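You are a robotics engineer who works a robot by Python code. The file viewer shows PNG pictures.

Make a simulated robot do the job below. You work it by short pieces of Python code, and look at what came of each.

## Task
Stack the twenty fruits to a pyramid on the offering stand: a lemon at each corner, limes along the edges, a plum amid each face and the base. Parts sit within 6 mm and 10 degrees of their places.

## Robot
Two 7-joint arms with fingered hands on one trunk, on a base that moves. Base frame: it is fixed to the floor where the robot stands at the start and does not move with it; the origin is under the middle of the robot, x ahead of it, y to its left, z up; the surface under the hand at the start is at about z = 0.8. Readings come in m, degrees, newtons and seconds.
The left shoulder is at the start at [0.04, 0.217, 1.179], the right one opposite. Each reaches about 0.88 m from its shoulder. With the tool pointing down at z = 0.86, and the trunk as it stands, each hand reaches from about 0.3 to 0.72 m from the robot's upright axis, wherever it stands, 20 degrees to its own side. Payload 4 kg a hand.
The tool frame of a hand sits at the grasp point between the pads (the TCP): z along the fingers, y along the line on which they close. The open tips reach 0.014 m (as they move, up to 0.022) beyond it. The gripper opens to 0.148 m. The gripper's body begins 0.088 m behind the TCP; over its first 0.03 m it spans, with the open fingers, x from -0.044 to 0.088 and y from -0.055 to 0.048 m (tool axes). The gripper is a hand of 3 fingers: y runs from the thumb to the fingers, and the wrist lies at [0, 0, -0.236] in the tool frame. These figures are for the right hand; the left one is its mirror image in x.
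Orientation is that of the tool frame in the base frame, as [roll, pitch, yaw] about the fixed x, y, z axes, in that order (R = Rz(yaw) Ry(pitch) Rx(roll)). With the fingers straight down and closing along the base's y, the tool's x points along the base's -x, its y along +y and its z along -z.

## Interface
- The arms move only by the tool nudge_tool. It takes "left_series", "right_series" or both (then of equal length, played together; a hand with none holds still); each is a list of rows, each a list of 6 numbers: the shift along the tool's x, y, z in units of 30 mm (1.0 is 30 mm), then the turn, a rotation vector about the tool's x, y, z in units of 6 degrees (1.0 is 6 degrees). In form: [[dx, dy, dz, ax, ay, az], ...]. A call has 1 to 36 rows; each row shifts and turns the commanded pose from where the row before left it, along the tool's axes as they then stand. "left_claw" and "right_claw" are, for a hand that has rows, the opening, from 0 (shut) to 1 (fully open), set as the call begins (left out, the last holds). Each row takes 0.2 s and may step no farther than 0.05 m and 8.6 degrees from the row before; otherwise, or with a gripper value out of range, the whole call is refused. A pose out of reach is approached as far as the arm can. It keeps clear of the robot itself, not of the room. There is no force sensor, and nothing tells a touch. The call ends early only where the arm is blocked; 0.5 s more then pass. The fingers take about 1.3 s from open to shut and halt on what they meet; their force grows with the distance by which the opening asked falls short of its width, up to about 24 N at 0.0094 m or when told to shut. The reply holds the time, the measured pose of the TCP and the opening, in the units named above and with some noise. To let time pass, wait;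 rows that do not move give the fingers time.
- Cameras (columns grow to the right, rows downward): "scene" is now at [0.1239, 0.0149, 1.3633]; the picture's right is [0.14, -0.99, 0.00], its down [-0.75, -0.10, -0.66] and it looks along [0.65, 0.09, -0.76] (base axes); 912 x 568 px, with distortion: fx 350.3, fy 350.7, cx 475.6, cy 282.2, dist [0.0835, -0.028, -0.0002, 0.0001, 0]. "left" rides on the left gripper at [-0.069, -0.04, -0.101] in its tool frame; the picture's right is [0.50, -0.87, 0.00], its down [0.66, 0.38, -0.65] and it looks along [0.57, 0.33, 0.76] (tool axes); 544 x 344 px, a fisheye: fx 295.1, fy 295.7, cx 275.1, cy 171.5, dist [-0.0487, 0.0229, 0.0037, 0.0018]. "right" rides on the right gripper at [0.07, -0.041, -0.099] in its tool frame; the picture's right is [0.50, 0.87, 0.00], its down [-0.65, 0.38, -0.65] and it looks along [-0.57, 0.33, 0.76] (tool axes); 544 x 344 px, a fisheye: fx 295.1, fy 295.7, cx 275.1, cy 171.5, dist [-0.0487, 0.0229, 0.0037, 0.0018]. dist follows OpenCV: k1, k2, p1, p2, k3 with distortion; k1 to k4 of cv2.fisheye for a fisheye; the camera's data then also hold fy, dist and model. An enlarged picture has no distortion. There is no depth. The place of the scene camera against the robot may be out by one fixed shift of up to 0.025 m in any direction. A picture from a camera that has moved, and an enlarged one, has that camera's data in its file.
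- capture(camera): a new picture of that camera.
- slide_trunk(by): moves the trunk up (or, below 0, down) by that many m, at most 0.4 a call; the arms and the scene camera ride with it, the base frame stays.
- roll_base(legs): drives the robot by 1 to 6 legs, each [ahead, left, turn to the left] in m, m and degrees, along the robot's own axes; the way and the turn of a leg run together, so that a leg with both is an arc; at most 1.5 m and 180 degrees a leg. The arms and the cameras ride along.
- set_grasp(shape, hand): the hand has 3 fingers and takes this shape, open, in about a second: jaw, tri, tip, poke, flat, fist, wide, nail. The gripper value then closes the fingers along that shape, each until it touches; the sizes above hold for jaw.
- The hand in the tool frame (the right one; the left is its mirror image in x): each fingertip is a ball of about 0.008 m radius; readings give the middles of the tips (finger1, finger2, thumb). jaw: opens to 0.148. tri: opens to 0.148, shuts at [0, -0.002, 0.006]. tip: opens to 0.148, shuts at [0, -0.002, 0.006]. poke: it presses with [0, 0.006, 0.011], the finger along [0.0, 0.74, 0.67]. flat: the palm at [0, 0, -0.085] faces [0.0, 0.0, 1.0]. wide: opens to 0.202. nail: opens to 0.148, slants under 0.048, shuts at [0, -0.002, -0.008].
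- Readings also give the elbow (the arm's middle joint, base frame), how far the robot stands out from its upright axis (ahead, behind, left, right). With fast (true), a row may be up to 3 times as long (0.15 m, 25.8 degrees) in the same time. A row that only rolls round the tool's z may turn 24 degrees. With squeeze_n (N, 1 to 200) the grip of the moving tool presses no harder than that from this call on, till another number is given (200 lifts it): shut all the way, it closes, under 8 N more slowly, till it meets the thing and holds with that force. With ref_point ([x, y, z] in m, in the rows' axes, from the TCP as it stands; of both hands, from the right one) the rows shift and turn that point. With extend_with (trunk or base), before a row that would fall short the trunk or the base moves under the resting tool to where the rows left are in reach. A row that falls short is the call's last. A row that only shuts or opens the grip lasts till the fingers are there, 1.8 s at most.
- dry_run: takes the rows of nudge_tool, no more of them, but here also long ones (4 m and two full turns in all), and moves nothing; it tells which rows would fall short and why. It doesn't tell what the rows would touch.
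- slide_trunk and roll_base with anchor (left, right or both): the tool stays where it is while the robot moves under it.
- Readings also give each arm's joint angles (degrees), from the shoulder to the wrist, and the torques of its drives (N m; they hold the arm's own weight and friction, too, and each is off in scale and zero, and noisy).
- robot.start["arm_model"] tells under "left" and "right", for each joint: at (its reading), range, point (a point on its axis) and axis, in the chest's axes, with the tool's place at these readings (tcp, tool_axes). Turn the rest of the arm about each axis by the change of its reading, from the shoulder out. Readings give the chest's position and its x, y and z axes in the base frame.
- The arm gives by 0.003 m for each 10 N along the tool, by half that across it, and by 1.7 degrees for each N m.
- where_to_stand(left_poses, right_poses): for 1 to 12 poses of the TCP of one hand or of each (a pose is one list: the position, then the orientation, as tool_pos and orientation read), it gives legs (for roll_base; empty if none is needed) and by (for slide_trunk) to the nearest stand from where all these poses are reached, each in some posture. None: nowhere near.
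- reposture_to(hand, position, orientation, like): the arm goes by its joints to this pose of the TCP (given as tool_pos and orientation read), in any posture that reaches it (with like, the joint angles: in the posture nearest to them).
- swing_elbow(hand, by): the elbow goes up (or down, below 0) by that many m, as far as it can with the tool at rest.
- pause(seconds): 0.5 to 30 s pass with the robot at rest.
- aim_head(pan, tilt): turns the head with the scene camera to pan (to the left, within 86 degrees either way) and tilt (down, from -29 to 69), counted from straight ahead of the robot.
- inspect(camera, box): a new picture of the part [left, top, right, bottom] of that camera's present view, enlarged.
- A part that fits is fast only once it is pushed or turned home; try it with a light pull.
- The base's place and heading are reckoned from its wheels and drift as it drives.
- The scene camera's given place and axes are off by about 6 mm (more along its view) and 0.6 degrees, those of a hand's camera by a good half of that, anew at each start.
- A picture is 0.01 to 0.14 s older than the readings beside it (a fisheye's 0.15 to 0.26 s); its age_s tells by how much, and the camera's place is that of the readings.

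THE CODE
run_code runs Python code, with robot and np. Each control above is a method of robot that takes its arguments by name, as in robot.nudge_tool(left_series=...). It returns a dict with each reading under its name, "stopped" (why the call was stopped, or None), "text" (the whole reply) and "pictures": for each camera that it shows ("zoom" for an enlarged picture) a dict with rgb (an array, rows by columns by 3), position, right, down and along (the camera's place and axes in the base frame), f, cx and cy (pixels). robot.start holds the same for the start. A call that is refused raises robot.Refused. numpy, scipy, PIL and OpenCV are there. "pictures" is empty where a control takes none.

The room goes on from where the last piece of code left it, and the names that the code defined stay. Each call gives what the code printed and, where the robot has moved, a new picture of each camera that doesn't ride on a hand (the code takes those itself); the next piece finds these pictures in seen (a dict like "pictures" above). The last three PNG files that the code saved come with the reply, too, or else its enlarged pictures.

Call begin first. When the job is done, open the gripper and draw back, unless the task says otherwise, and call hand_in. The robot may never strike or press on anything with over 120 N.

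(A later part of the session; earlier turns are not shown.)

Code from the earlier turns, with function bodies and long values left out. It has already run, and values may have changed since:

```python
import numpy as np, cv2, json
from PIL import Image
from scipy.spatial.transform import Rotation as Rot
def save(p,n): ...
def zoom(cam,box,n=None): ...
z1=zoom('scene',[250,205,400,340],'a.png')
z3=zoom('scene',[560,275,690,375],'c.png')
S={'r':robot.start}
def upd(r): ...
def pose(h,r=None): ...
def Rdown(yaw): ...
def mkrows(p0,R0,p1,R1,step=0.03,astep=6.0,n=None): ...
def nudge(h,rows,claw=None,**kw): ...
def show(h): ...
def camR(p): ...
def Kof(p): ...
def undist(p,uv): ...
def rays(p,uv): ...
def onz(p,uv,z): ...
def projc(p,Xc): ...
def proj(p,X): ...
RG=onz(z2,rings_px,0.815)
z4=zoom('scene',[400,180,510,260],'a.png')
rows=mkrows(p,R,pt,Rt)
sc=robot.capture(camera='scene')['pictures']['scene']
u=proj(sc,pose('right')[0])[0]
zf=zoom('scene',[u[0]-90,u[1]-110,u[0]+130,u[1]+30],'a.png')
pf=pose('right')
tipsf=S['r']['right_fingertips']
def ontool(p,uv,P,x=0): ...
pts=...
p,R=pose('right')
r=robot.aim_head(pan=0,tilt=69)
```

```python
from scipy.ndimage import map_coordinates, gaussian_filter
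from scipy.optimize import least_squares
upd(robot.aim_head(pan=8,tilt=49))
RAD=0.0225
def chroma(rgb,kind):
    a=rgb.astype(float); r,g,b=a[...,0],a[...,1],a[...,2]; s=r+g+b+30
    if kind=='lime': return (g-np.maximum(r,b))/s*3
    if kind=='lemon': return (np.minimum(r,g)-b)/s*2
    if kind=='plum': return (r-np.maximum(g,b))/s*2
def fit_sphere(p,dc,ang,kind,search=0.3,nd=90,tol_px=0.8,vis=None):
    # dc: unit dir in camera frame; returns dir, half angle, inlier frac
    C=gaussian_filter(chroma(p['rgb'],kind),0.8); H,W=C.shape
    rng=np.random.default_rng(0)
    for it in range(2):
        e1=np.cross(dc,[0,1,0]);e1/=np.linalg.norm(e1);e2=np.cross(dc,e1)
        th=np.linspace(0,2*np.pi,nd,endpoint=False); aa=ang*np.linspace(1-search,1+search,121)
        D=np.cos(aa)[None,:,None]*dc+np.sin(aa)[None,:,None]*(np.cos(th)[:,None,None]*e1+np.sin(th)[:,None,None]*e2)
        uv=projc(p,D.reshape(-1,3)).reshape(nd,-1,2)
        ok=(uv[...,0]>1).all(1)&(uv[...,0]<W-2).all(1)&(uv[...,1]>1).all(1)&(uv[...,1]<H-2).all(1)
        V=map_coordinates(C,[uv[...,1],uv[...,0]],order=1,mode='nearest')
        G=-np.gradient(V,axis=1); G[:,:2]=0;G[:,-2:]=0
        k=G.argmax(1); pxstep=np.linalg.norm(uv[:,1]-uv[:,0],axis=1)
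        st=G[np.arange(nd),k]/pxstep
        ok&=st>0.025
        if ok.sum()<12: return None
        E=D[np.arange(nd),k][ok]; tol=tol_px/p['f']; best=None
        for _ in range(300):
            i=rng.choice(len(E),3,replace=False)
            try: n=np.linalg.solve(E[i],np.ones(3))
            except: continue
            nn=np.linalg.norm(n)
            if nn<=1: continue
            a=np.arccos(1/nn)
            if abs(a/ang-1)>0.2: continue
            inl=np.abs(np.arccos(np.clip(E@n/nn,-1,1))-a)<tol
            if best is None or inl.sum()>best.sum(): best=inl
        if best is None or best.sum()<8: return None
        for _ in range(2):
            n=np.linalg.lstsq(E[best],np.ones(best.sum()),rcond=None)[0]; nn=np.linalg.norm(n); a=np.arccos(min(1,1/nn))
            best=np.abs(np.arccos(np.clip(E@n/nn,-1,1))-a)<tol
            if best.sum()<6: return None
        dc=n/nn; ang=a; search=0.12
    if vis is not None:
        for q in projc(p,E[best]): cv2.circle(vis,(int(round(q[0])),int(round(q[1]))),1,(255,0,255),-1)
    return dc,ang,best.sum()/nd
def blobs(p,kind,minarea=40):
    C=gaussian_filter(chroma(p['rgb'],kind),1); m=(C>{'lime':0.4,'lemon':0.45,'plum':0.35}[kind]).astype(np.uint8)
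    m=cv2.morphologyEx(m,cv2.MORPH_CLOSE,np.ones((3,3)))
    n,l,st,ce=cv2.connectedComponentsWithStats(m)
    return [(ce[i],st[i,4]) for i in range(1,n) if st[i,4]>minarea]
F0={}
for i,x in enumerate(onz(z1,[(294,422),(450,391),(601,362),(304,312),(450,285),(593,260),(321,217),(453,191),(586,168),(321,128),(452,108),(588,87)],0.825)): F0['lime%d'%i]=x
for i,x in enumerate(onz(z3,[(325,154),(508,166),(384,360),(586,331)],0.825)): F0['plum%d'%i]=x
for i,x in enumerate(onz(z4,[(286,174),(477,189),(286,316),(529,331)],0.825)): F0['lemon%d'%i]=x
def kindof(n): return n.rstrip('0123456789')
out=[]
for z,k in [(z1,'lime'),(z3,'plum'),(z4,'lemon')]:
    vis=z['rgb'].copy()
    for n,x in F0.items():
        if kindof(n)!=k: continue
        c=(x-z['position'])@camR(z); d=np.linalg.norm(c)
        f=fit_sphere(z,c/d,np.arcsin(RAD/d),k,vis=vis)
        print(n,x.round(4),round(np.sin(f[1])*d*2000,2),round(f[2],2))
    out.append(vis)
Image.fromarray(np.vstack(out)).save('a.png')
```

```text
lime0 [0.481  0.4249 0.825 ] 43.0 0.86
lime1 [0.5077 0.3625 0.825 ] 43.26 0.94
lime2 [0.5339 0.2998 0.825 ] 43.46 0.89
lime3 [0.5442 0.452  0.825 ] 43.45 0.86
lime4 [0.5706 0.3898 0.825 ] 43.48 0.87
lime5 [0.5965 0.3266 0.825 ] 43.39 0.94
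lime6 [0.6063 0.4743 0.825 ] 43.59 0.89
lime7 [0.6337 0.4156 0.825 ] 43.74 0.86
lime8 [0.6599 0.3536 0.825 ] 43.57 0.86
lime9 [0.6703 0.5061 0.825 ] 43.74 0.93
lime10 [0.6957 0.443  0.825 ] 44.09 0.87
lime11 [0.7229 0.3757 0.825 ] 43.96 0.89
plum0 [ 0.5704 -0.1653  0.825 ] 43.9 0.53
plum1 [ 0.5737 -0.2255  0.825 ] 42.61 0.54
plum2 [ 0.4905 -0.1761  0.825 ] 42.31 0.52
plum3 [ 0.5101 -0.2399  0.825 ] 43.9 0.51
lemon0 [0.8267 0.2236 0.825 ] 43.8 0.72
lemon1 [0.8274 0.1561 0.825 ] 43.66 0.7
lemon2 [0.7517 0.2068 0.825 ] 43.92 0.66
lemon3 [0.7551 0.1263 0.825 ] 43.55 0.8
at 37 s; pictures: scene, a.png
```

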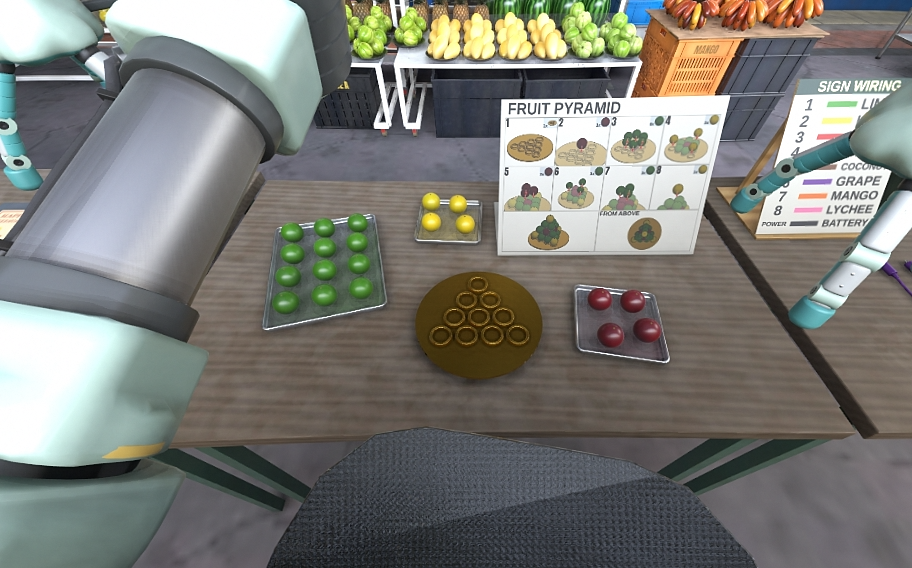

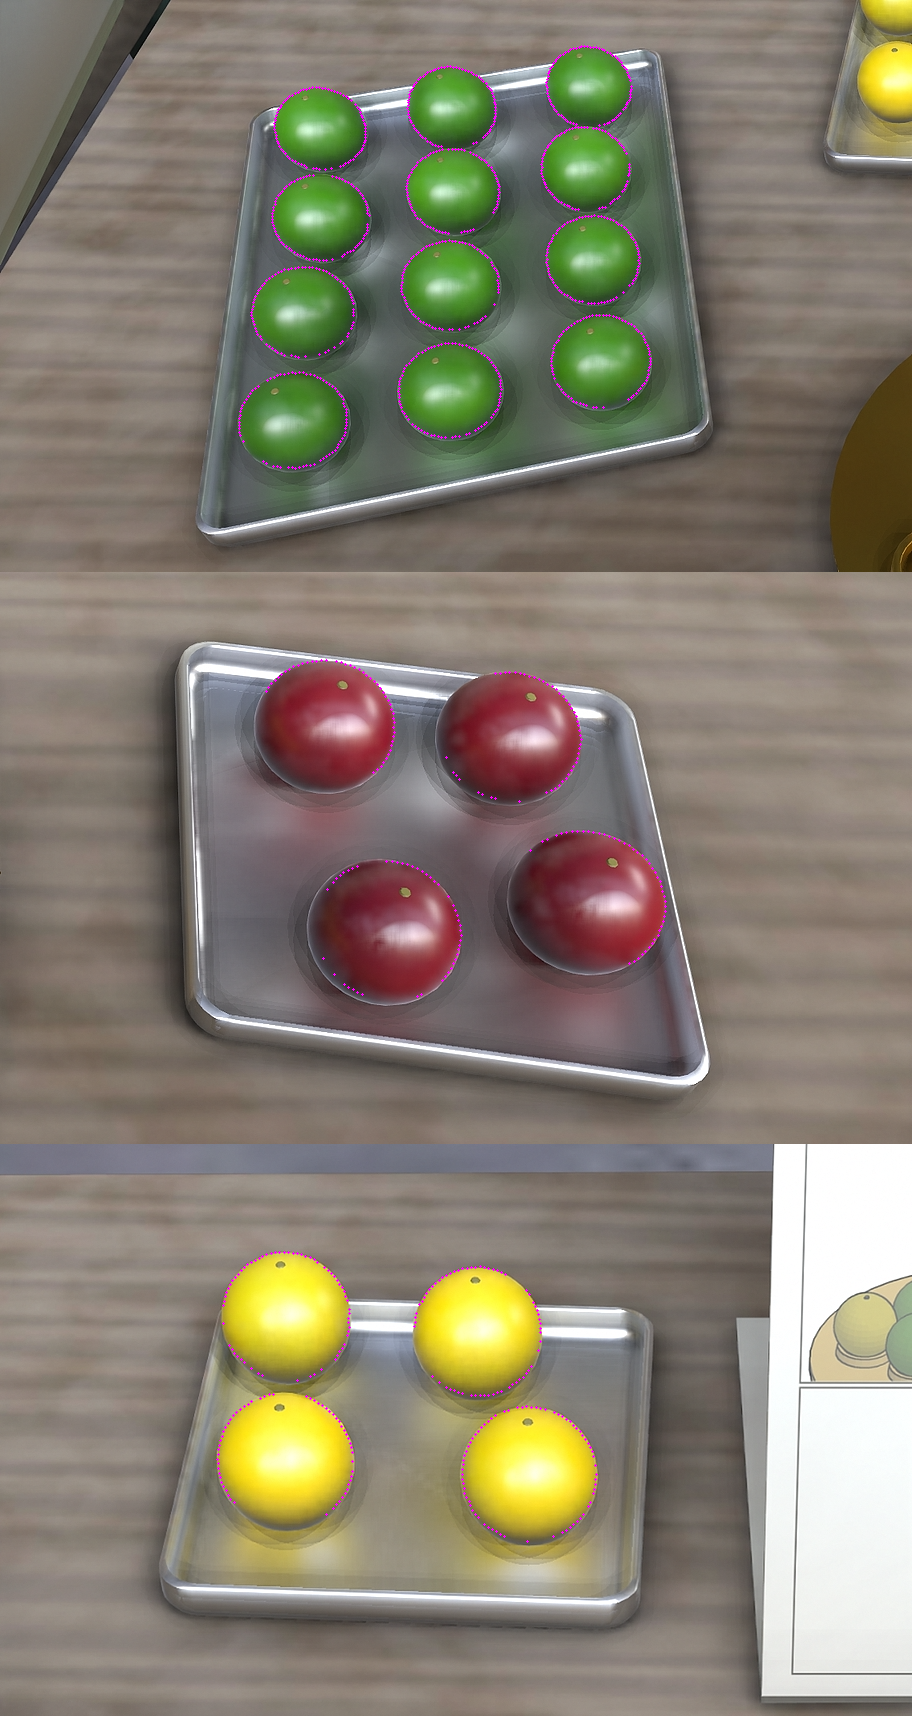

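```python
def goto(h,p1,R1,claw=None,step=0.03,astep=6.0,check=True,via=None,**kw):
    p,R=pose(h); rows=[]
    for (pp,RR) in (via or [])+[(p1,R1)]:
        rows+=mkrows(p,R,pp,RR,step,astep); p,R=np.array(pp,float),RR
    r=None
    while rows:
        ch,rows=rows[:36],rows[36:]
        if check:
            t=robot.dry_run(**{h+'_series':ch})['text']
            if not t.startswith('every row is in reach'):
                print(t); raise RuntimeError('unreachable')
        r=nudge(h,ch,claw=claw,**kw); claw=None
        if r['stopped']: raise RuntimeError(r['stopped'])
    return r
goto('right',[0.36,-0.33,1.1],Rdown(100),astep=8); show('right')
robot.pause(seconds=0.5)
p=robot.capture(camera='right')['pictures']['right']; save(p,'a.png')
```

```text
right [0.3609, -0.3299, 1.1004] [-179.7, 0.0, -80.1] 0.1474 [139.1, 64.7, -118.4, 122.3, -103.0, 115.0, 5.5] t 40.6
at 41 s; pictures: scene, a.png
```

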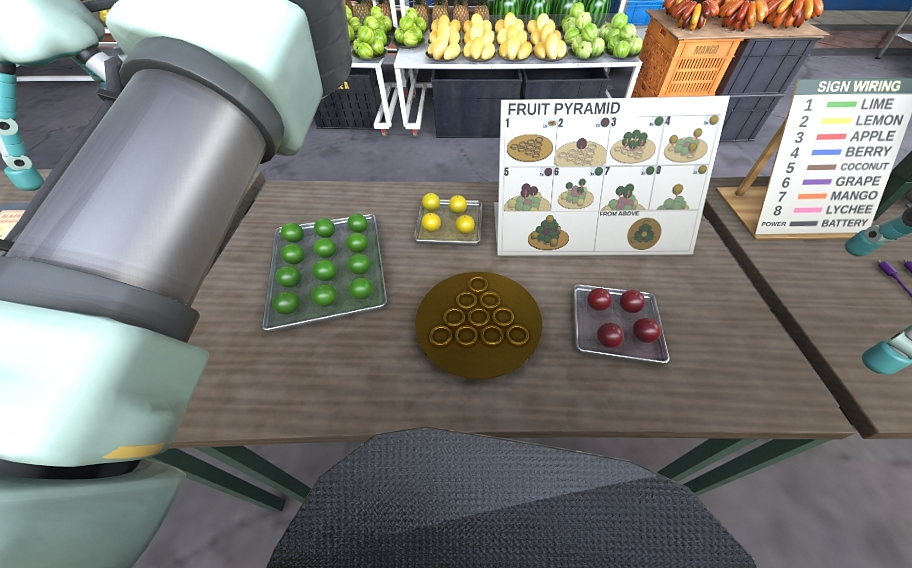

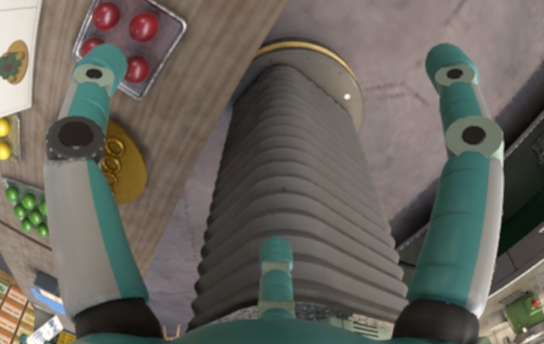

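```python
vis=cv2.resize(p['rgb'],None,fx=2,fy=2,interpolation=cv2.INTER_CUBIC)
for x,c in [(0.1,(255,0,0)),(0.15,(255,255,0)),(0.2,(0,255,0)),(0.25,(0,255,255)),(0.3,(0,0,255))]:
    for y in np.arange(-0.2,0.25,0.05):
        q=proj(p,[x,y,0.8])[0]*2; cv2.circle(vis,(int(q[0]),int(q[1])),3,c,-1)
Image.fromarray(vis).save('a.png')
print(onz(p,[(200,252),(210,200),(222,150),(232,110),(200,140),(155,255),(250,60)],0.8).round(3))
for z in [0.7,0.8,0.9]: print(onz(p,[(200,252),(210,200),(222,150)],z).round(3))
print(p['position'])
```

```text
[[ 0.166  0.201  0.8  ]
 [ 0.244  0.015  0.8  ]
 [ 0.293 -0.105  0.8  ]
 [ 0.324 -0.18   0.8  ]
 [ 0.334 -0.098  0.8  ]
 [ 0.251  0.312  0.8  ]
 [ 0.352 -0.262  0.8  ]]
[[ 0.105  0.349  0.7  ]
 [ 0.202  0.118  0.7  ]
 [ 0.263 -0.033  0.7  ]]
[[ 0.166  0.201  0.8  ]
 [ 0.244  0.015  0.8  ]
 [ 0.293 -0.105  0.8  ]]
[[ 0.228  0.052  0.9  ]
 [ 0.286 -0.087  0.9  ]
 [ 0.323 -0.177  0.9  ]]
[ 0.4121 -0.3916  1.1986]
at 41 s; pictures: a.png
```

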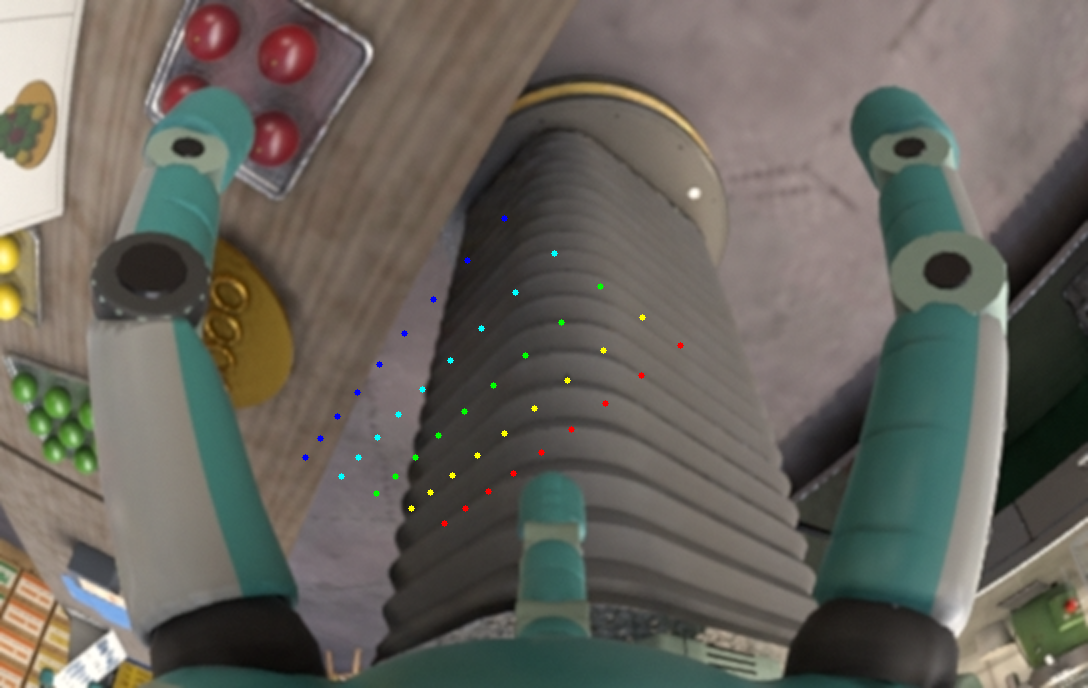

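```python
for nm,px in [('far',[(200,252),(205,222),(222,150),(230,115)]),('ridge',[(283,190),(283,160),(283,120),(284,220)]),('back',[(397,250),(386,212),(375,180),(360,135)])]:
    d=rays(p,px); az=np.degrees(np.arctan2(d[:,1],d[:,0])); print(nm,az.round(1))
    for y in [0.2,0.17,0.15,0.12] :
        yy=y if nm=='far' else -y
        t=(yy-p['position'][1])/d[:,1]; print('  ',yy,(p['position'][0]+t*d[:,0]).round(3),(p['position'][2]+t*d[:,2]).round(2))
```

```text
far [112.5 112.3 112.6 112.3]
   0.2 [0.167 0.169 0.166 0.169] [0.8  0.7  0.38 0.13]
   0.17 [0.179 0.181 0.178 0.182] [0.82 0.73 0.42 0.19]
   0.15 [0.187 0.19  0.187 0.19 ] [0.83 0.74 0.45 0.22]
   0.12 [0.2   0.202 0.199 0.202] [0.85 0.77 0.49 0.28]
ridge [131.8 132.  132.5 131.9]
   -0.2 [0.241 0.239 0.237 0.24 ] [0.94 0.88 0.76 0.98]
   -0.17 [0.214 0.212 0.209 0.213] [0.9  0.83 0.7  0.95]
   -0.15 [0.196 0.194 0.191 0.195] [0.87 0.79 0.65 0.93]
   -0.12 [0.169 0.167 0.164 0.169] [0.83 0.74 0.58 0.9 ]
back [157.2 157.3 157.3 157.8]
   -0.2 [-0.043 -0.046 -0.045 -0.057] [0.91 0.82 0.72 0.52]
   -0.17 [-0.115 -0.118 -0.117 -0.131] [0.87 0.76 0.64 0.42]
   -0.15 [-0.162 -0.166 -0.164 -0.18 ] [0.84 0.72 0.59 0.35]
   -0.12 [-0.234 -0.238 -0.236 -0.253] [0.8  0.66 0.52 0.24]
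at 41 s; pictures: none, as the robot has not moved
```

```python
r=upd(robot.roll_base(legs=[[0.05,0,0]])); print(r['text'])
robot.pause(seconds=0.5)
p=robot.capture(camera='right')['pictures']['right']; save(p,'a.png')
```

```text
time: 43.0
left_tool_pos: [0.488, 0.4634, 1.1419]
left_orientation: [180.0, 0.1, -180.0]
left_gripper_width: 0.1476
left_shape: jaw
left_fingertips: [[-0.0709, 0.0412, 0.0066], [0.0708, 0.0415, 0.0063], [-0.0006, -0.0815, 0.0055]]
left_joint angles: [106.3, -6.5, 74.7, 88.4, -55.1, -136.3, 54.7]
left_joint torques: [17.55, -3.34, -6.58, -1.01, 0.0, -0.07, 0.22]
left_elbow: [0.4398, 0.2013, 1.2895]
right_tool_pos: [0.4091, -0.3302, 1.1002]
right_orientation: [-179.6, 0.2, -80.2]
right_gripper_width: 0.1474
right_shape: jaw
right_fingertips: [[0.0705, 0.0408, 0.0061], [-0.0712, 0.0401, 0.0064], [-0.0004, -0.0816, 0.0062]]
right_joint angles: [139.1, 64.8, -118.3, 122.6, -103.0, 115.0, 5.8]
right_joint torques: [9.18, -9.04, 4.9, -2.07, -0.12, -0.06, -0.13]
right_elbow: [0.2177, -0.5373, 1.3087]
trunk travel left (down, up): [-0.35, 0.156]
robot x, y, heading: [0.0483, -0.001, 0.0]
stands out: [0.532, 0.276, 0.524, 0.611]
chest position: [0.0539, 0.0, 1.1784]
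chest axes: [[1.0, 0.0003, -0.0029], [-0.0003, 1.0, 0.0009], [0.0029, -0.0009, 1.0]]
head pan, tilt: [7.9, 49.1]
at 43 s; pictures: scene, a.png
```

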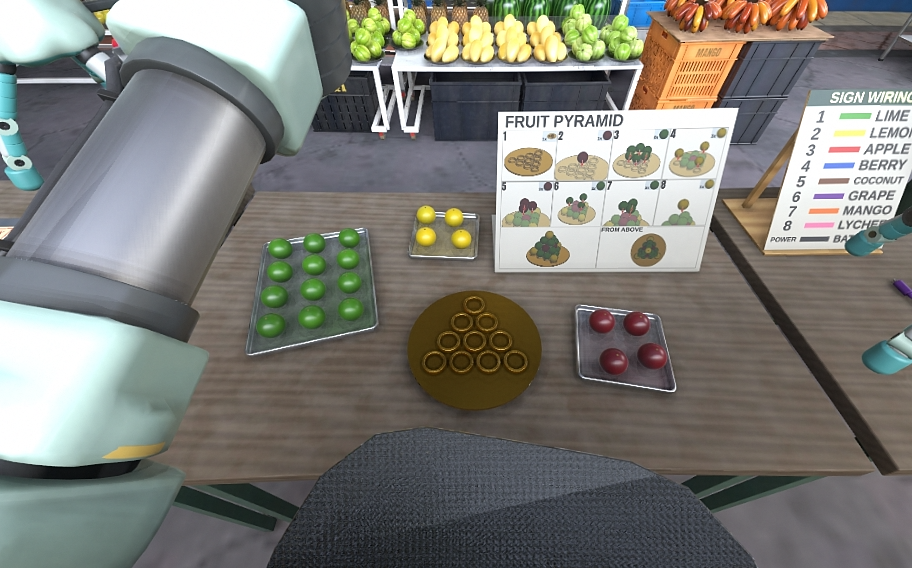

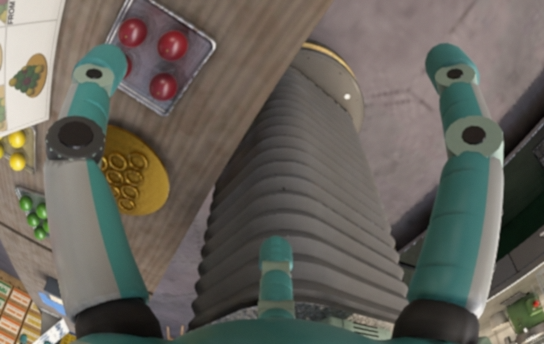

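```python
VIEWS=[]
RG0=RG.copy()
def groupzoom(cam,p,X,pad=0.035,minw=90):
    X=np.array(X); H,W=p['rgb'].shape[:2]
    Xc=(X-p['position'])@camR(p); 
    if (Xc[:,2]<0.03).any(): 
        X=X[Xc[:,2]>=0.03]
        if len(X)==0: return None
    u=proj(p,X); rr=pad/np.linalg.norm(X-p['position'],axis=1)*p['f']*1.15
    ins=(u[:,0]>5)&(u[:,0]<W-5)&(u[:,1]>5)&(u[:,1]<H-5)
    if not ins.any(): return None
    u=u[ins];rr=rr[ins]
    b=[max(0,(u[:,0]-rr).min()),max(0,(u[:,1]-rr).min()),min(W,(u[:,0]+rr).max()),min(H,(u[:,1]+rr).max())]
    try: return zoom(cam,b)
    except robot.Refused as e: print('zoom refused',e); return None
def view(cam,groups=('lime','lemon','plum','ring'),F=None):
    F=F or F0
    upd(robot.pause(seconds=0.6))
    p=robot.capture(camera=cam)['pictures'][cam]
    v={'cam':cam,'raw':p,'z':{}}
    for g in groups:
        X=RG0 if g=='ring' else [x for n,x in F.items() if kindof(n)==g]
        if len(X)==0: continue
        z=groupzoom(cam,p,X,pad=0.045)
        if z is not None: v['z'][g]=z
    VIEWS.append(v); return v
def sheet(ims,n,cols=3,w=544,h=344):
    ims=[cv2.resize(i,(w,h),interpolation=cv2.INTER_AREA) for i in ims]
    while len(ims)%cols: ims.append(np.zeros((h,w,3),np.uint8))
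    Image.fromarray(np.vstack([np.hstack(ims[i:i+cols]) for i in range(0,len(ims),cols)])).save(n)
view('scene')
for pos,yaw in [((0.55,-0.2,1.0),100),((0.50,-0.27,1.0),65),((0.42,-0.25,0.98),20),((0.42,-0.1,1.0),-25),((0.45,-0.03,0.98),-50),((0.44,0.0,0.95),0),((0.5,-0.03,0.95),60)]:
    goto('right',pos,Rdown(yaw),astep=8); show('right'); view('right')
sheet([v['raw']['rgb'] for v in VIEWS[1:]],'a.png')
sheet([v['z']['ring']['rgb'] for v in VIEWS[1:] if 'ring' in v['z']],'b.png')
print([(k,z['rgb'].shape,z['f'],z['position'],z['along']) for k,z in VIEWS[-1]['z'].items()], VIEWS[-1]['raw']['position'])
```

```text
right [0.5485, -0.1996, 1.0001] [-179.9, 0.1, -80.2] 0.1474 [112.3, 38.0, -112.0, 102.0, -103.0, 94.4, 21.0] t 46.2
right [0.5014, -0.2714, 0.9991] [180.0, 0.0, -115.2] 0.1474 [115.6, 51.3, -113.9, 112.8, -106.5, 97.1, 52.8] t 48.4
right [0.4197, -0.2478, 0.9827] [-179.8, 0.0, -159.9] 0.1474 [111.5, 55.8, -108.3, 131.7, -111.8, 98.5, 113.1] t 50.7
right [0.4212, -0.0997, 0.9996] [-179.6, -0.1, 154.9] 0.1474 [95.5, 30.7, -83.6, 126.5, -119.6, 116.5, 172.5] t 53.8
right [0.4501, -0.0324, 0.9791] [-180.0, -0.2, 130.2] 0.1474 [77.0, 15.8, -65.8, 115.2, -155.2, 150.1, 174.0] t 56.4
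right [0.4412, 0.0012, 0.9506] [180.0, 0.1, 179.8] 0.1474 [80.0, 13.0, -76.9, 114.1, -142.7, 130.6, 142.0] t 59.1
right [0.4998, -0.0295, 0.95] [-180.0, 0.0, -120.2] 0.1474 [88.6, 18.7, -86.8, 105.0, -128.3, 113.7, 79.0] t 62.2
[('lime', (544, 544, 3), 708.2, array([ 0.5   , -0.1099,  1.0493]), array([ 0.0016,  0.6539, -0.7566])), ('lemon', (544, 544, 3), 720.0, array([ 0.5   , -0.1099,  1.0493]), array([ 0.0016,  0.6539, -0.7566])), ('ring', (544, 544, 3), 602.2, array([ 0.5   , -0.1099,  1.0493]), array([ 0.0016,  0.6539, -0.7566]))] [ 0.5    -0.1099  1.0493]
at 63 s; pictures: scene, a.png, b.png
```

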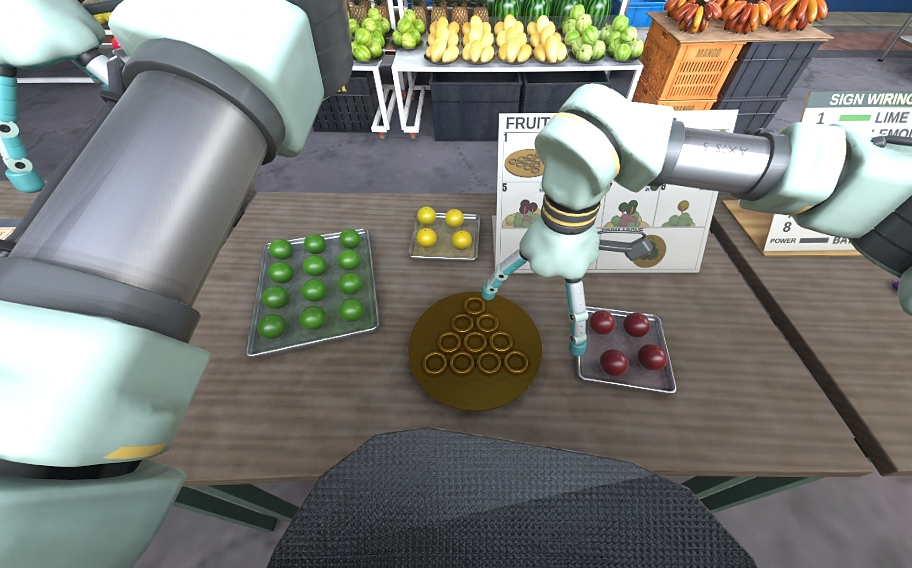

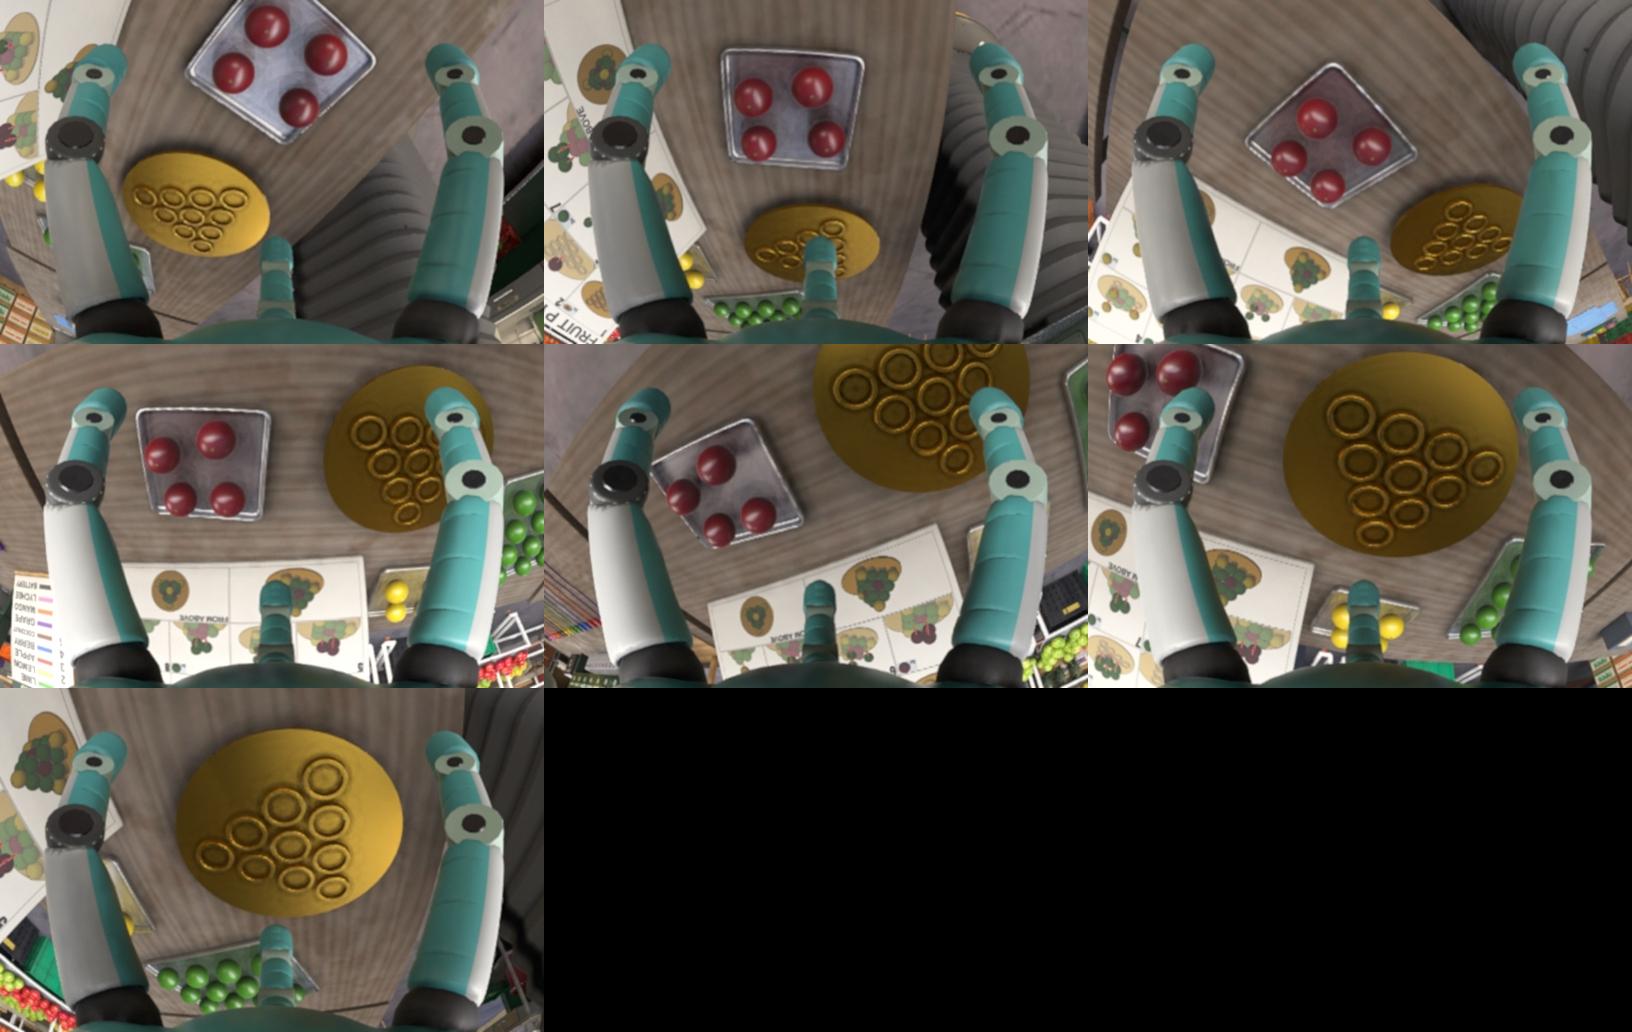

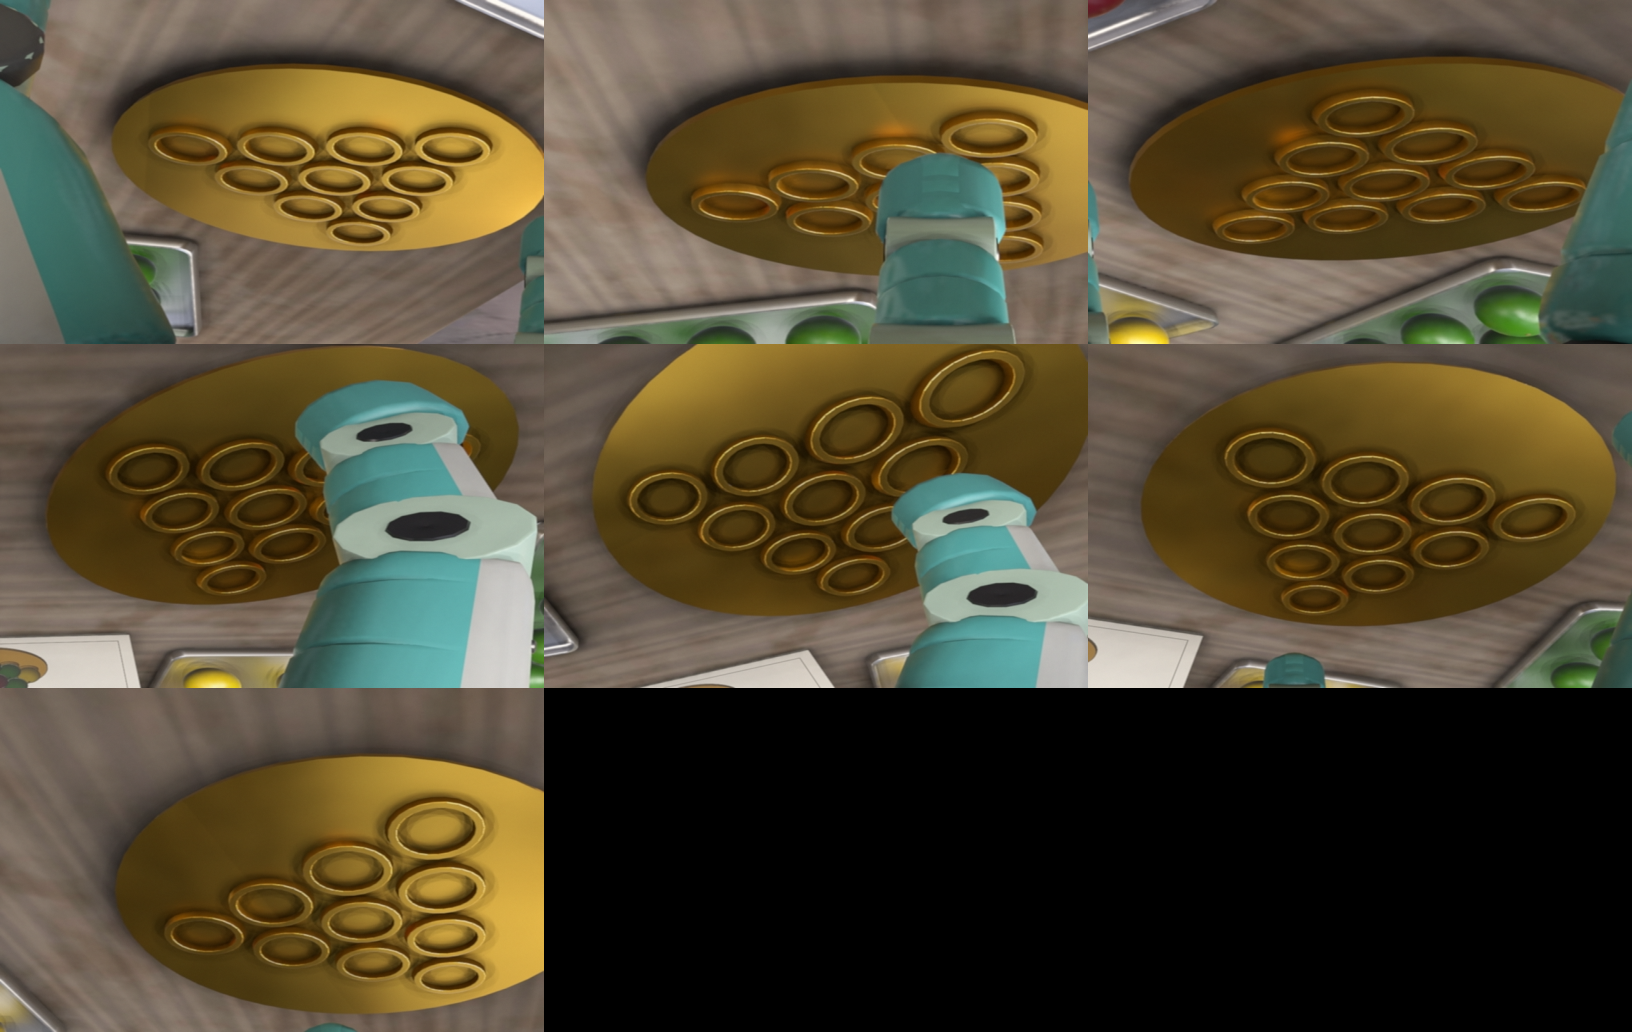

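```python
goto('right',(0.40,-0.32,1.05),Rdown(60),astep=8)
n0=len(VIEWS)
for pos,yaw in [((0.58,0.34,1.02),-40),((0.52,0.30,0.99),-100),((0.50,0.42,0.99),-150),((0.58,0.48,1.0),-205),((0.63,0.24,0.98),-165),((0.50,0.2,0.97),-215),((0.46,0.09,0.96),-160),((0.50,0.05,0.97),-90)]:
    goto('left',pos,Rdown(yaw),astep=8); show('left'); view('left')
sheet([v['raw']['rgb'] for v in VIEWS[n0:]],'a.png')
```

```text
left [0.5781, 0.3407, 1.0205] [-179.7, 0.1, 140.0] 0.1476 [91.0, -22.0, 77.1, 88.9, -43.3, -130.1, 30.1] t 69.2
left [0.5181, 0.2986, 0.9893] [180.0, -0.6, 79.9] 0.1476 [130.0, -18.8, 140.7, 107.7, -108.3, -59.4, -53.1] t 73.5
left [0.5029, 0.4217, 0.9921] [179.8, 0.3, 29.7] 0.1476 [126.3, -4.4, 130.9, 101.1, -110.1, -62.7, -113.7] t 76.0
left [0.5798, 0.48, 0.9998] [179.9, 0.0, -24.6] 0.1476 [118.9, 5.3, 129.4, 72.9, -112.6, -76.7, -150.5] t 78.9
left [0.6282, 0.2393, 0.9793] [-180.0, -0.1, 14.6] 0.1476 [118.4, -21.7, 137.3, 80.0, -104.8, -74.8, -93.0] t 82.4
left hand would fall short: row 2, 3, 4, 5, 6, 7 (row 2: the arm would meet the robot's body; short by 0.015 m and 5.0 degrees; another posture of the arm reaches the last pose; with extend_with the robot looks for a place from which the rows are in reach)
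left fingertips at the last pose, as now bent (base frame): [[0.418, 0.208, 0.963], [0.534, 0.127, 0.963], [0.546, 0.268, 0.963]]
Traceback (most recent call last):
  File "code17", line 5, in <module>
    goto('left',pos,Rdown(yaw),astep=8); show('left'); view('left')
    ~~~~^^^^^^^^^^^^^^^^^^^^^^^^^^^^^^^
  File "code12", line 12, in goto
    print(t); raise RuntimeError('unreachable')
              ^^^^^^^^^^^^^^^^^^^^^^^^^^^^^^^^^
RuntimeError: unreachable
at 83 s; pictures: scene, 159_zoom.png, 160_zoom.png, 161_zoom.png
```

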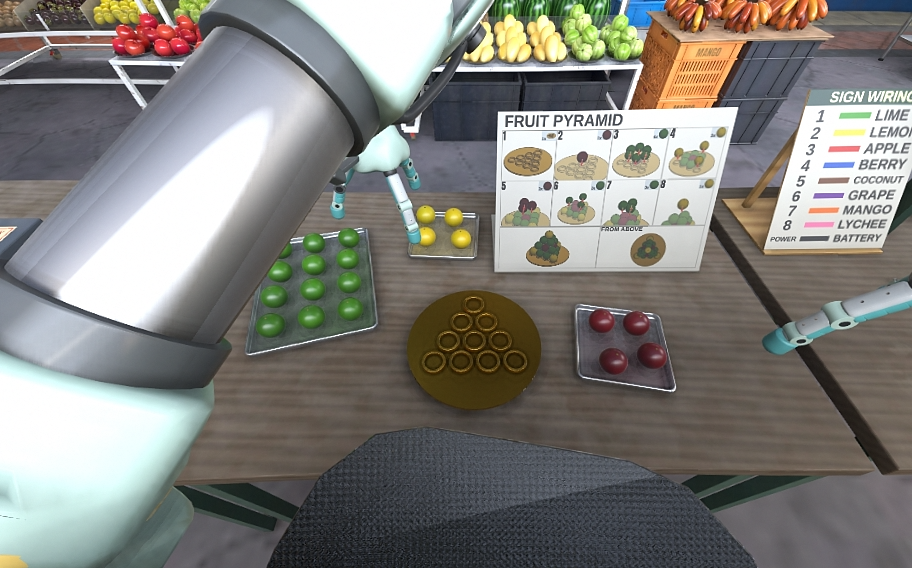

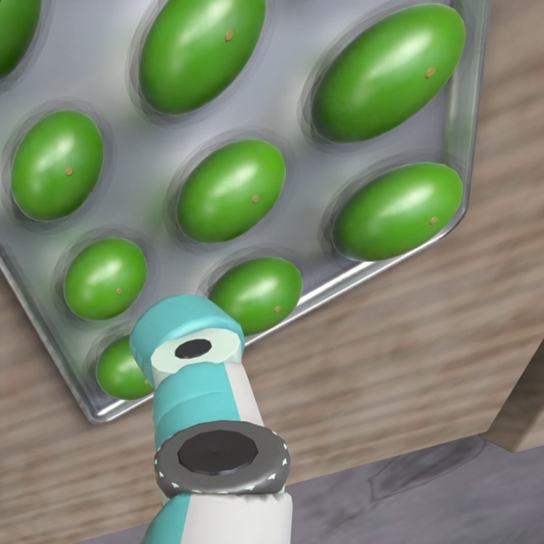

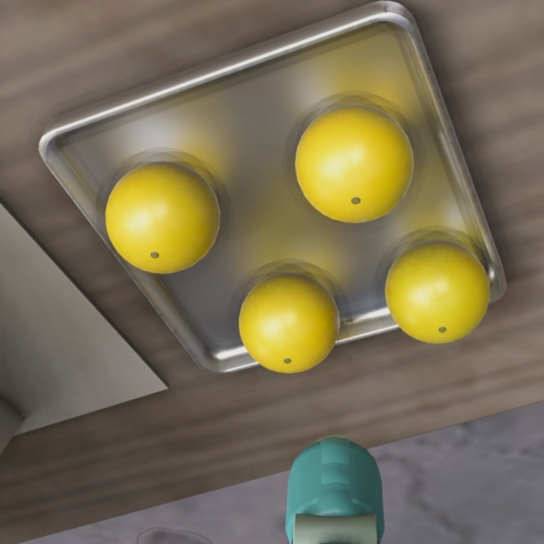

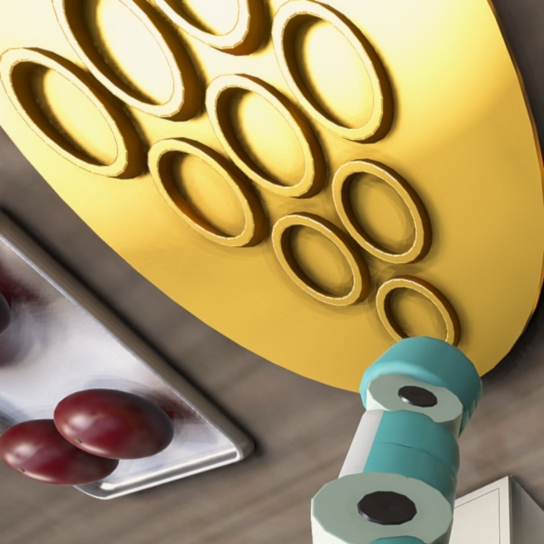

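```python
AM=robot.start['arm_model']
def fk(h,q,full=False):
    m=AM[h]; T=np.eye(4); pts=[];axs=[]
    for i in range(7):
        a=np.array(m['axis'][i]);a=a/np.linalg.norm(a); pt=np.array(m['point'][i])
        pts.append(T[:3,:3]@pt+T[:3,3]); axs.append(T[:3,:3]@a)
        Rm=Rot.from_rotvec(a*np.radians(q[i]-m['at'][i])).as_matrix()
        Ti=np.eye(4);Ti[:3,:3]=Rm;Ti[:3,3]=pt-Rm@pt; T=T@Ti
    pos=T[:3,:3]@np.array(m['tcp'])+T[:3,3]; Rm=T[:3,:3]@np.array(m['tool_axes']).T
    cp=np.array(S['r']['chest position']); cR=np.array(S['r']['chest axes']).T
    if full: return cp+cR@pos, cR@Rm, np.array(pts)@cR.T+cp, np.array(axs)@cR.T
    return cp+cR@pos, cR@Rm
for h in ['left','right']:
    a,b=fk(h,S['r'][h+'_joint angles']); print(h,a-pose(h)[0],np.degrees((Rot.from_matrix(b).inv()*pose(h)[1]).magnitude()))
def ik(h,pos,R,q0,it=60):
    q=np.array(q0,float); lo,hi=np.array(AM[h]['range']).T
    for k in range(it):
        a,b,pts,axs=fk(h,q,True)
        e=np.r_[np.array(pos)-a,0.25*(R*Rot.from_matrix(b).inv()).as_rotvec()]
        if np.linalg.norm(e)<1e-4: break
        J=np.vstack([np.cross(axs,a-pts).T,0.25*axs.T])
        dq=np.degrees(J.T@np.linalg.solve(J@J.T+1e-4*np.eye(6),e))
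        dq*=min(1,15/np.abs(dq).max()); q=np.clip(q+dq,lo+1,hi-1)
    return q,np.linalg.norm(e)
q,e=ik('left',[0.50,0.36,1.1],Rdown(-90),[115,50,-110,110,-105,100,20]); print(q.round(1),e,fk('left',q,True)[2].round(3))
goto('left',(0.56,0.40,1.12),Rdown(-130),astep=8); show('left')
```

```text
left [-0.00441395 -0.00212141  0.00387437] 0.3216958539169058
right [-0.00472009 -0.00212442  0.00218247] 0.31077142342983516
[ 141.7   52.8 -137.   100.4  -93.2  100.6 -171. ] 0.028498934051200818 [[0.09  0.143 1.18 ]
 [0.09  0.213 1.18 ]
 [0.131 0.3   1.232]
 [0.254 0.491 1.353]
 [0.344 0.463 1.357]
 [0.5   0.36  1.336]
 [0.5   0.36  1.281]]
left [0.558, 0.403, 1.1192] [179.7, -0.1, 50.2] 0.1476 [131.2, -7.6, 124.5, 81.7, -109.4, -89.3, -68.3] t 85.2
at 85 s; pictures: scene
```

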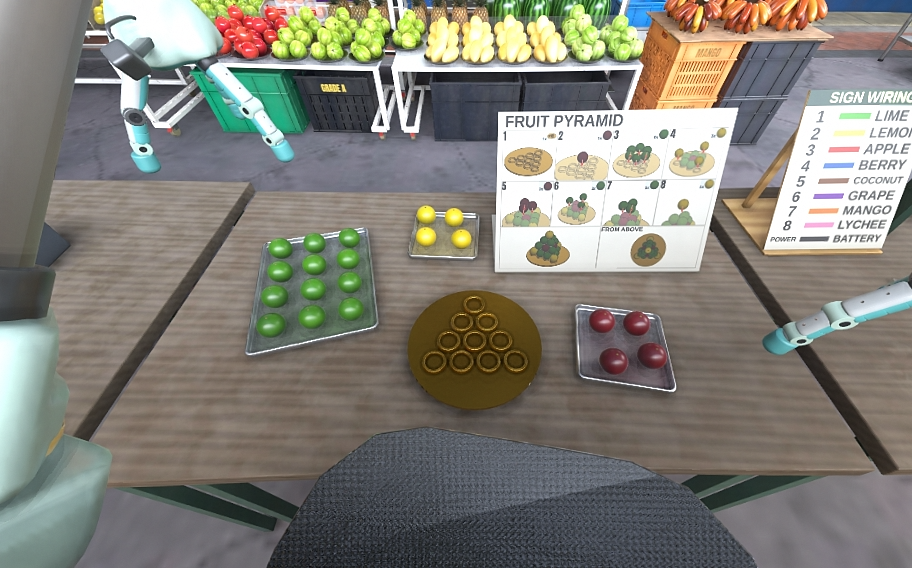

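```python
q,e=ik('left',[0.52,0.36,1.1],Rdown(160),[115,50,-110,110,-105,100,90]); print(q.round(1),e,fk('left',q,True)[2].round(3))
def eul(R): return [float(a) for a in R.as_euler('xyz',degrees=True)]
r=upd(robot.reposture_to(hand='left',position=[0.52,0.36,1.1],orientation=eul(Rdown(160)),like=[float(a) for a in q])); print(r['text'])
```

```text
[ 127.8   55.3 -117.2   95.6 -106.6  113.8   68.2] 1.3763870208412511e-05 [[0.089 0.144 1.18 ]
 [0.089 0.214 1.18 ]
 [0.138 0.304 1.218]
 [0.279 0.499 1.31 ]
 [0.367 0.47  1.326]
 [0.52  0.36  1.336]
 [0.52  0.36  1.281]]
Traceback (most recent call last):
  File "code19", line 4, in <module>
    r=upd(robot.reposture_to(hand='left',position=[0.52,0.36,1.1],orientation=eul(Rdown(160)),like=[float(a) for a in q])); print(r['text'])
          ~~~~~~~~~~~~~~~~~~^^^^^^^^^^^^^^^^^^^^^^^^^^^^^^^^^^^^^^^^^^^^^^^^^^^^^^^^^^^^^^^^^^^^^^^^^^^^^^^^^^^^^^^^^^^^^
Refused: it found no way there; nothing moved
at 85 s; pictures: scene
```

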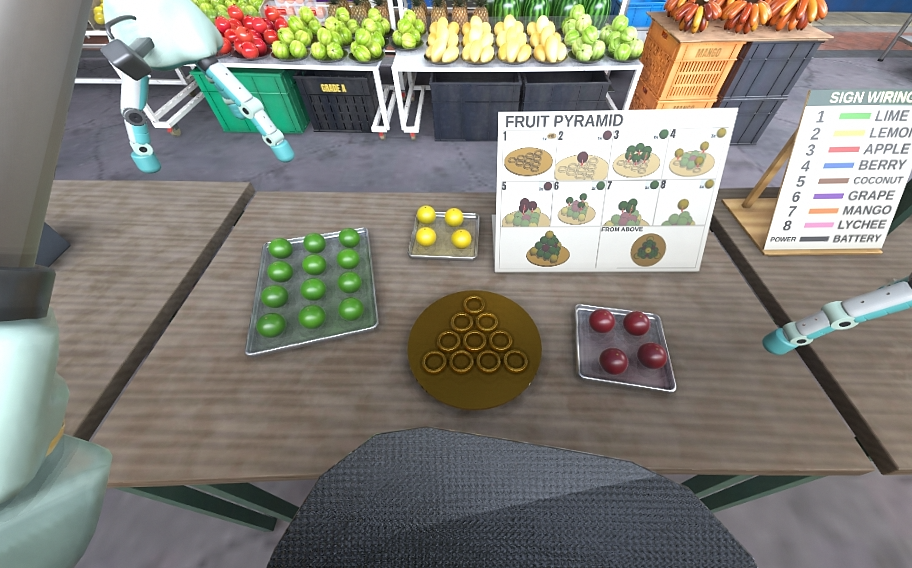

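```python
q0=np.array(S['r']['left_joint angles']); qg=q.copy()
W=[q0,np.array([120,10,110,40,-109,-60,-55.]),np.array([105,22,50,20,-108,-20,-20]),np.array([102,25,-20,20,-108,10,10]),np.array([110,32,-90,35,-107,50,40]),np.array([122,45,-112,70,-107,95,60]),qg]
for a,b in zip(W[:-1],W[1:]):
    for t in [0.5,1]:
        f=fk('left',a+(b-a)*t,True); print(f[0].round(2),'z',f[1][:,2].round(2),'elb',f[2][3].round(2),'wr',f[2][5].round(2))
upd(robot.aim_head(pan=40,tilt=15))
```

```text
[0.65 0.52 1.17] z [ 0.3   0.28 -0.91] elb [0.39 0.25 1.38] wr [0.58 0.45 1.39]
[0.73 0.61 1.24] z [ 0.52  0.51 -0.69] elb [0.4  0.3  1.35] wr [0.6  0.49 1.4 ]
[0.71 0.72 1.37] z [ 0.47  0.86 -0.21] elb [0.4  0.34 1.32] wr [0.59 0.52 1.42]
[0.75 0.71 1.44] z [0.56 0.79 0.23] elb [0.4  0.37 1.28] wr [0.62 0.52 1.39]
[0.79 0.61 1.53] z [0.69 0.52 0.51] elb [0.4  0.37 1.29] wr [0.62 0.49 1.41]
[0.86 0.5  1.49] z [0.89 0.18 0.43] elb [0.41 0.36 1.28] wr [0.65 0.45 1.39]
[0.88 0.4  1.45] z [ 0.99 -0.07  0.13] elb [0.4  0.37 1.29] wr [0.65 0.42 1.42]
[0.87 0.4  1.3 ] z [ 0.92  0.01 -0.39] elb [0.4  0.38 1.29] wr [0.66 0.4  1.39]
[0.8  0.38 1.23] z [ 0.72 -0.02 -0.69] elb [0.36 0.42 1.31] wr [0.63 0.38 1.39]
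[0.68 0.38 1.15] z [ 0.37  0.01 -0.93] elb [0.33 0.45 1.32] wr [0.59 0.37 1.37]
[0.6  0.37 1.12] z [ 0.19 -0.   -0.98] elb [0.31 0.48 1.32] wr [0.56 0.37 1.36]
[0.52 0.36 1.1 ] z [ 0.  0. -1.] elb [0.28 0.5  1.31] wr [0.52 0.36 1.34]
at 87 s; pictures: scene
```

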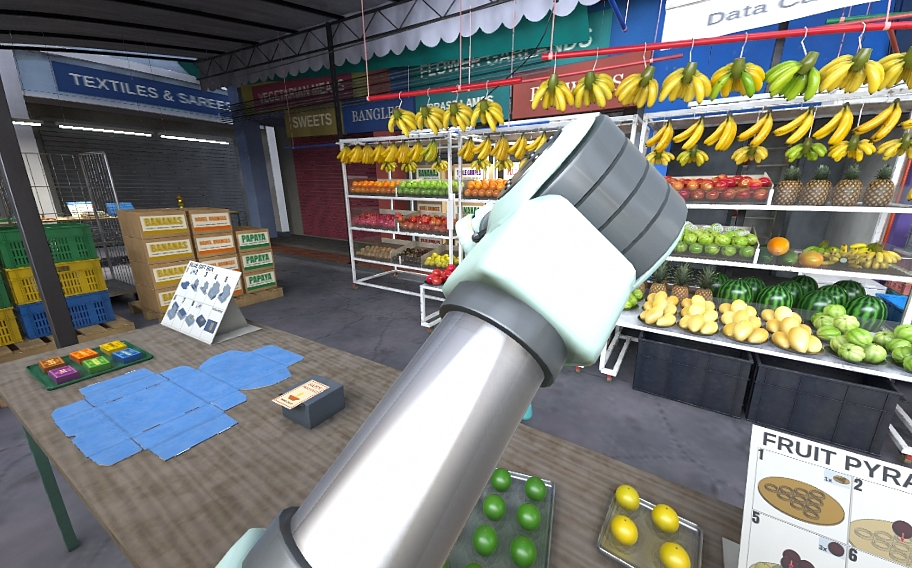

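```python
def hop(h,q):
    a,b=fk(h,q)
    r=upd(robot.reposture_to(hand=h,position=[float(x) for x in a],orientation=eul(Rot.from_matrix(b)),like=[float(x) for x in q])); show(h)
    if r['stopped']: print(r['stopped']); raise RuntimeError
for w in W[1:]: hop('left',w)
upd(robot.aim_head(pan=8,tilt=49));
```

```text
left [0.7271, 0.6083, 1.2423] [158.0, -42.0, 75.5] 0.1476 [119.4, 8.4, 105.0, 42.7, -101.9, -61.7, -57.5] t 88.6
left [0.7517, 0.7099, 1.4399] [53.4, -67.9, 179.0] 0.1476 [108.6, 18.3, 73.9, 24.8, -137.7, -13.1, -18.7] t 90.6
left [0.8616, 0.4971, 1.493] [-40.4, -56.2, -122.6] 0.1476 [101.7, 25.0, -18.3, 21.6, -116.7, 10.7, 17.1] t 94.3
left [0.8776, 0.401, 1.2963] [-122.1, -43.3, -66.2] 0.1476 [111.0, 32.8, -91.4, 36.9, -107.1, 49.9, 41.9] t 97.2
left [0.6823, 0.3789, 1.1509] [-170.5, -19.4, -25.3] 0.1476 [122.0, 45.7, -110.7, 71.4, -108.2, 95.9, 60.5] t 99.0
left [0.522, 0.3619, 1.1011] [179.9, -0.1, -20.0] 0.1476 [128.1, 55.8, -116.5, 96.6, -107.0, 114.5, 68.6] t 100.6
at 102 s; pictures: scene
```

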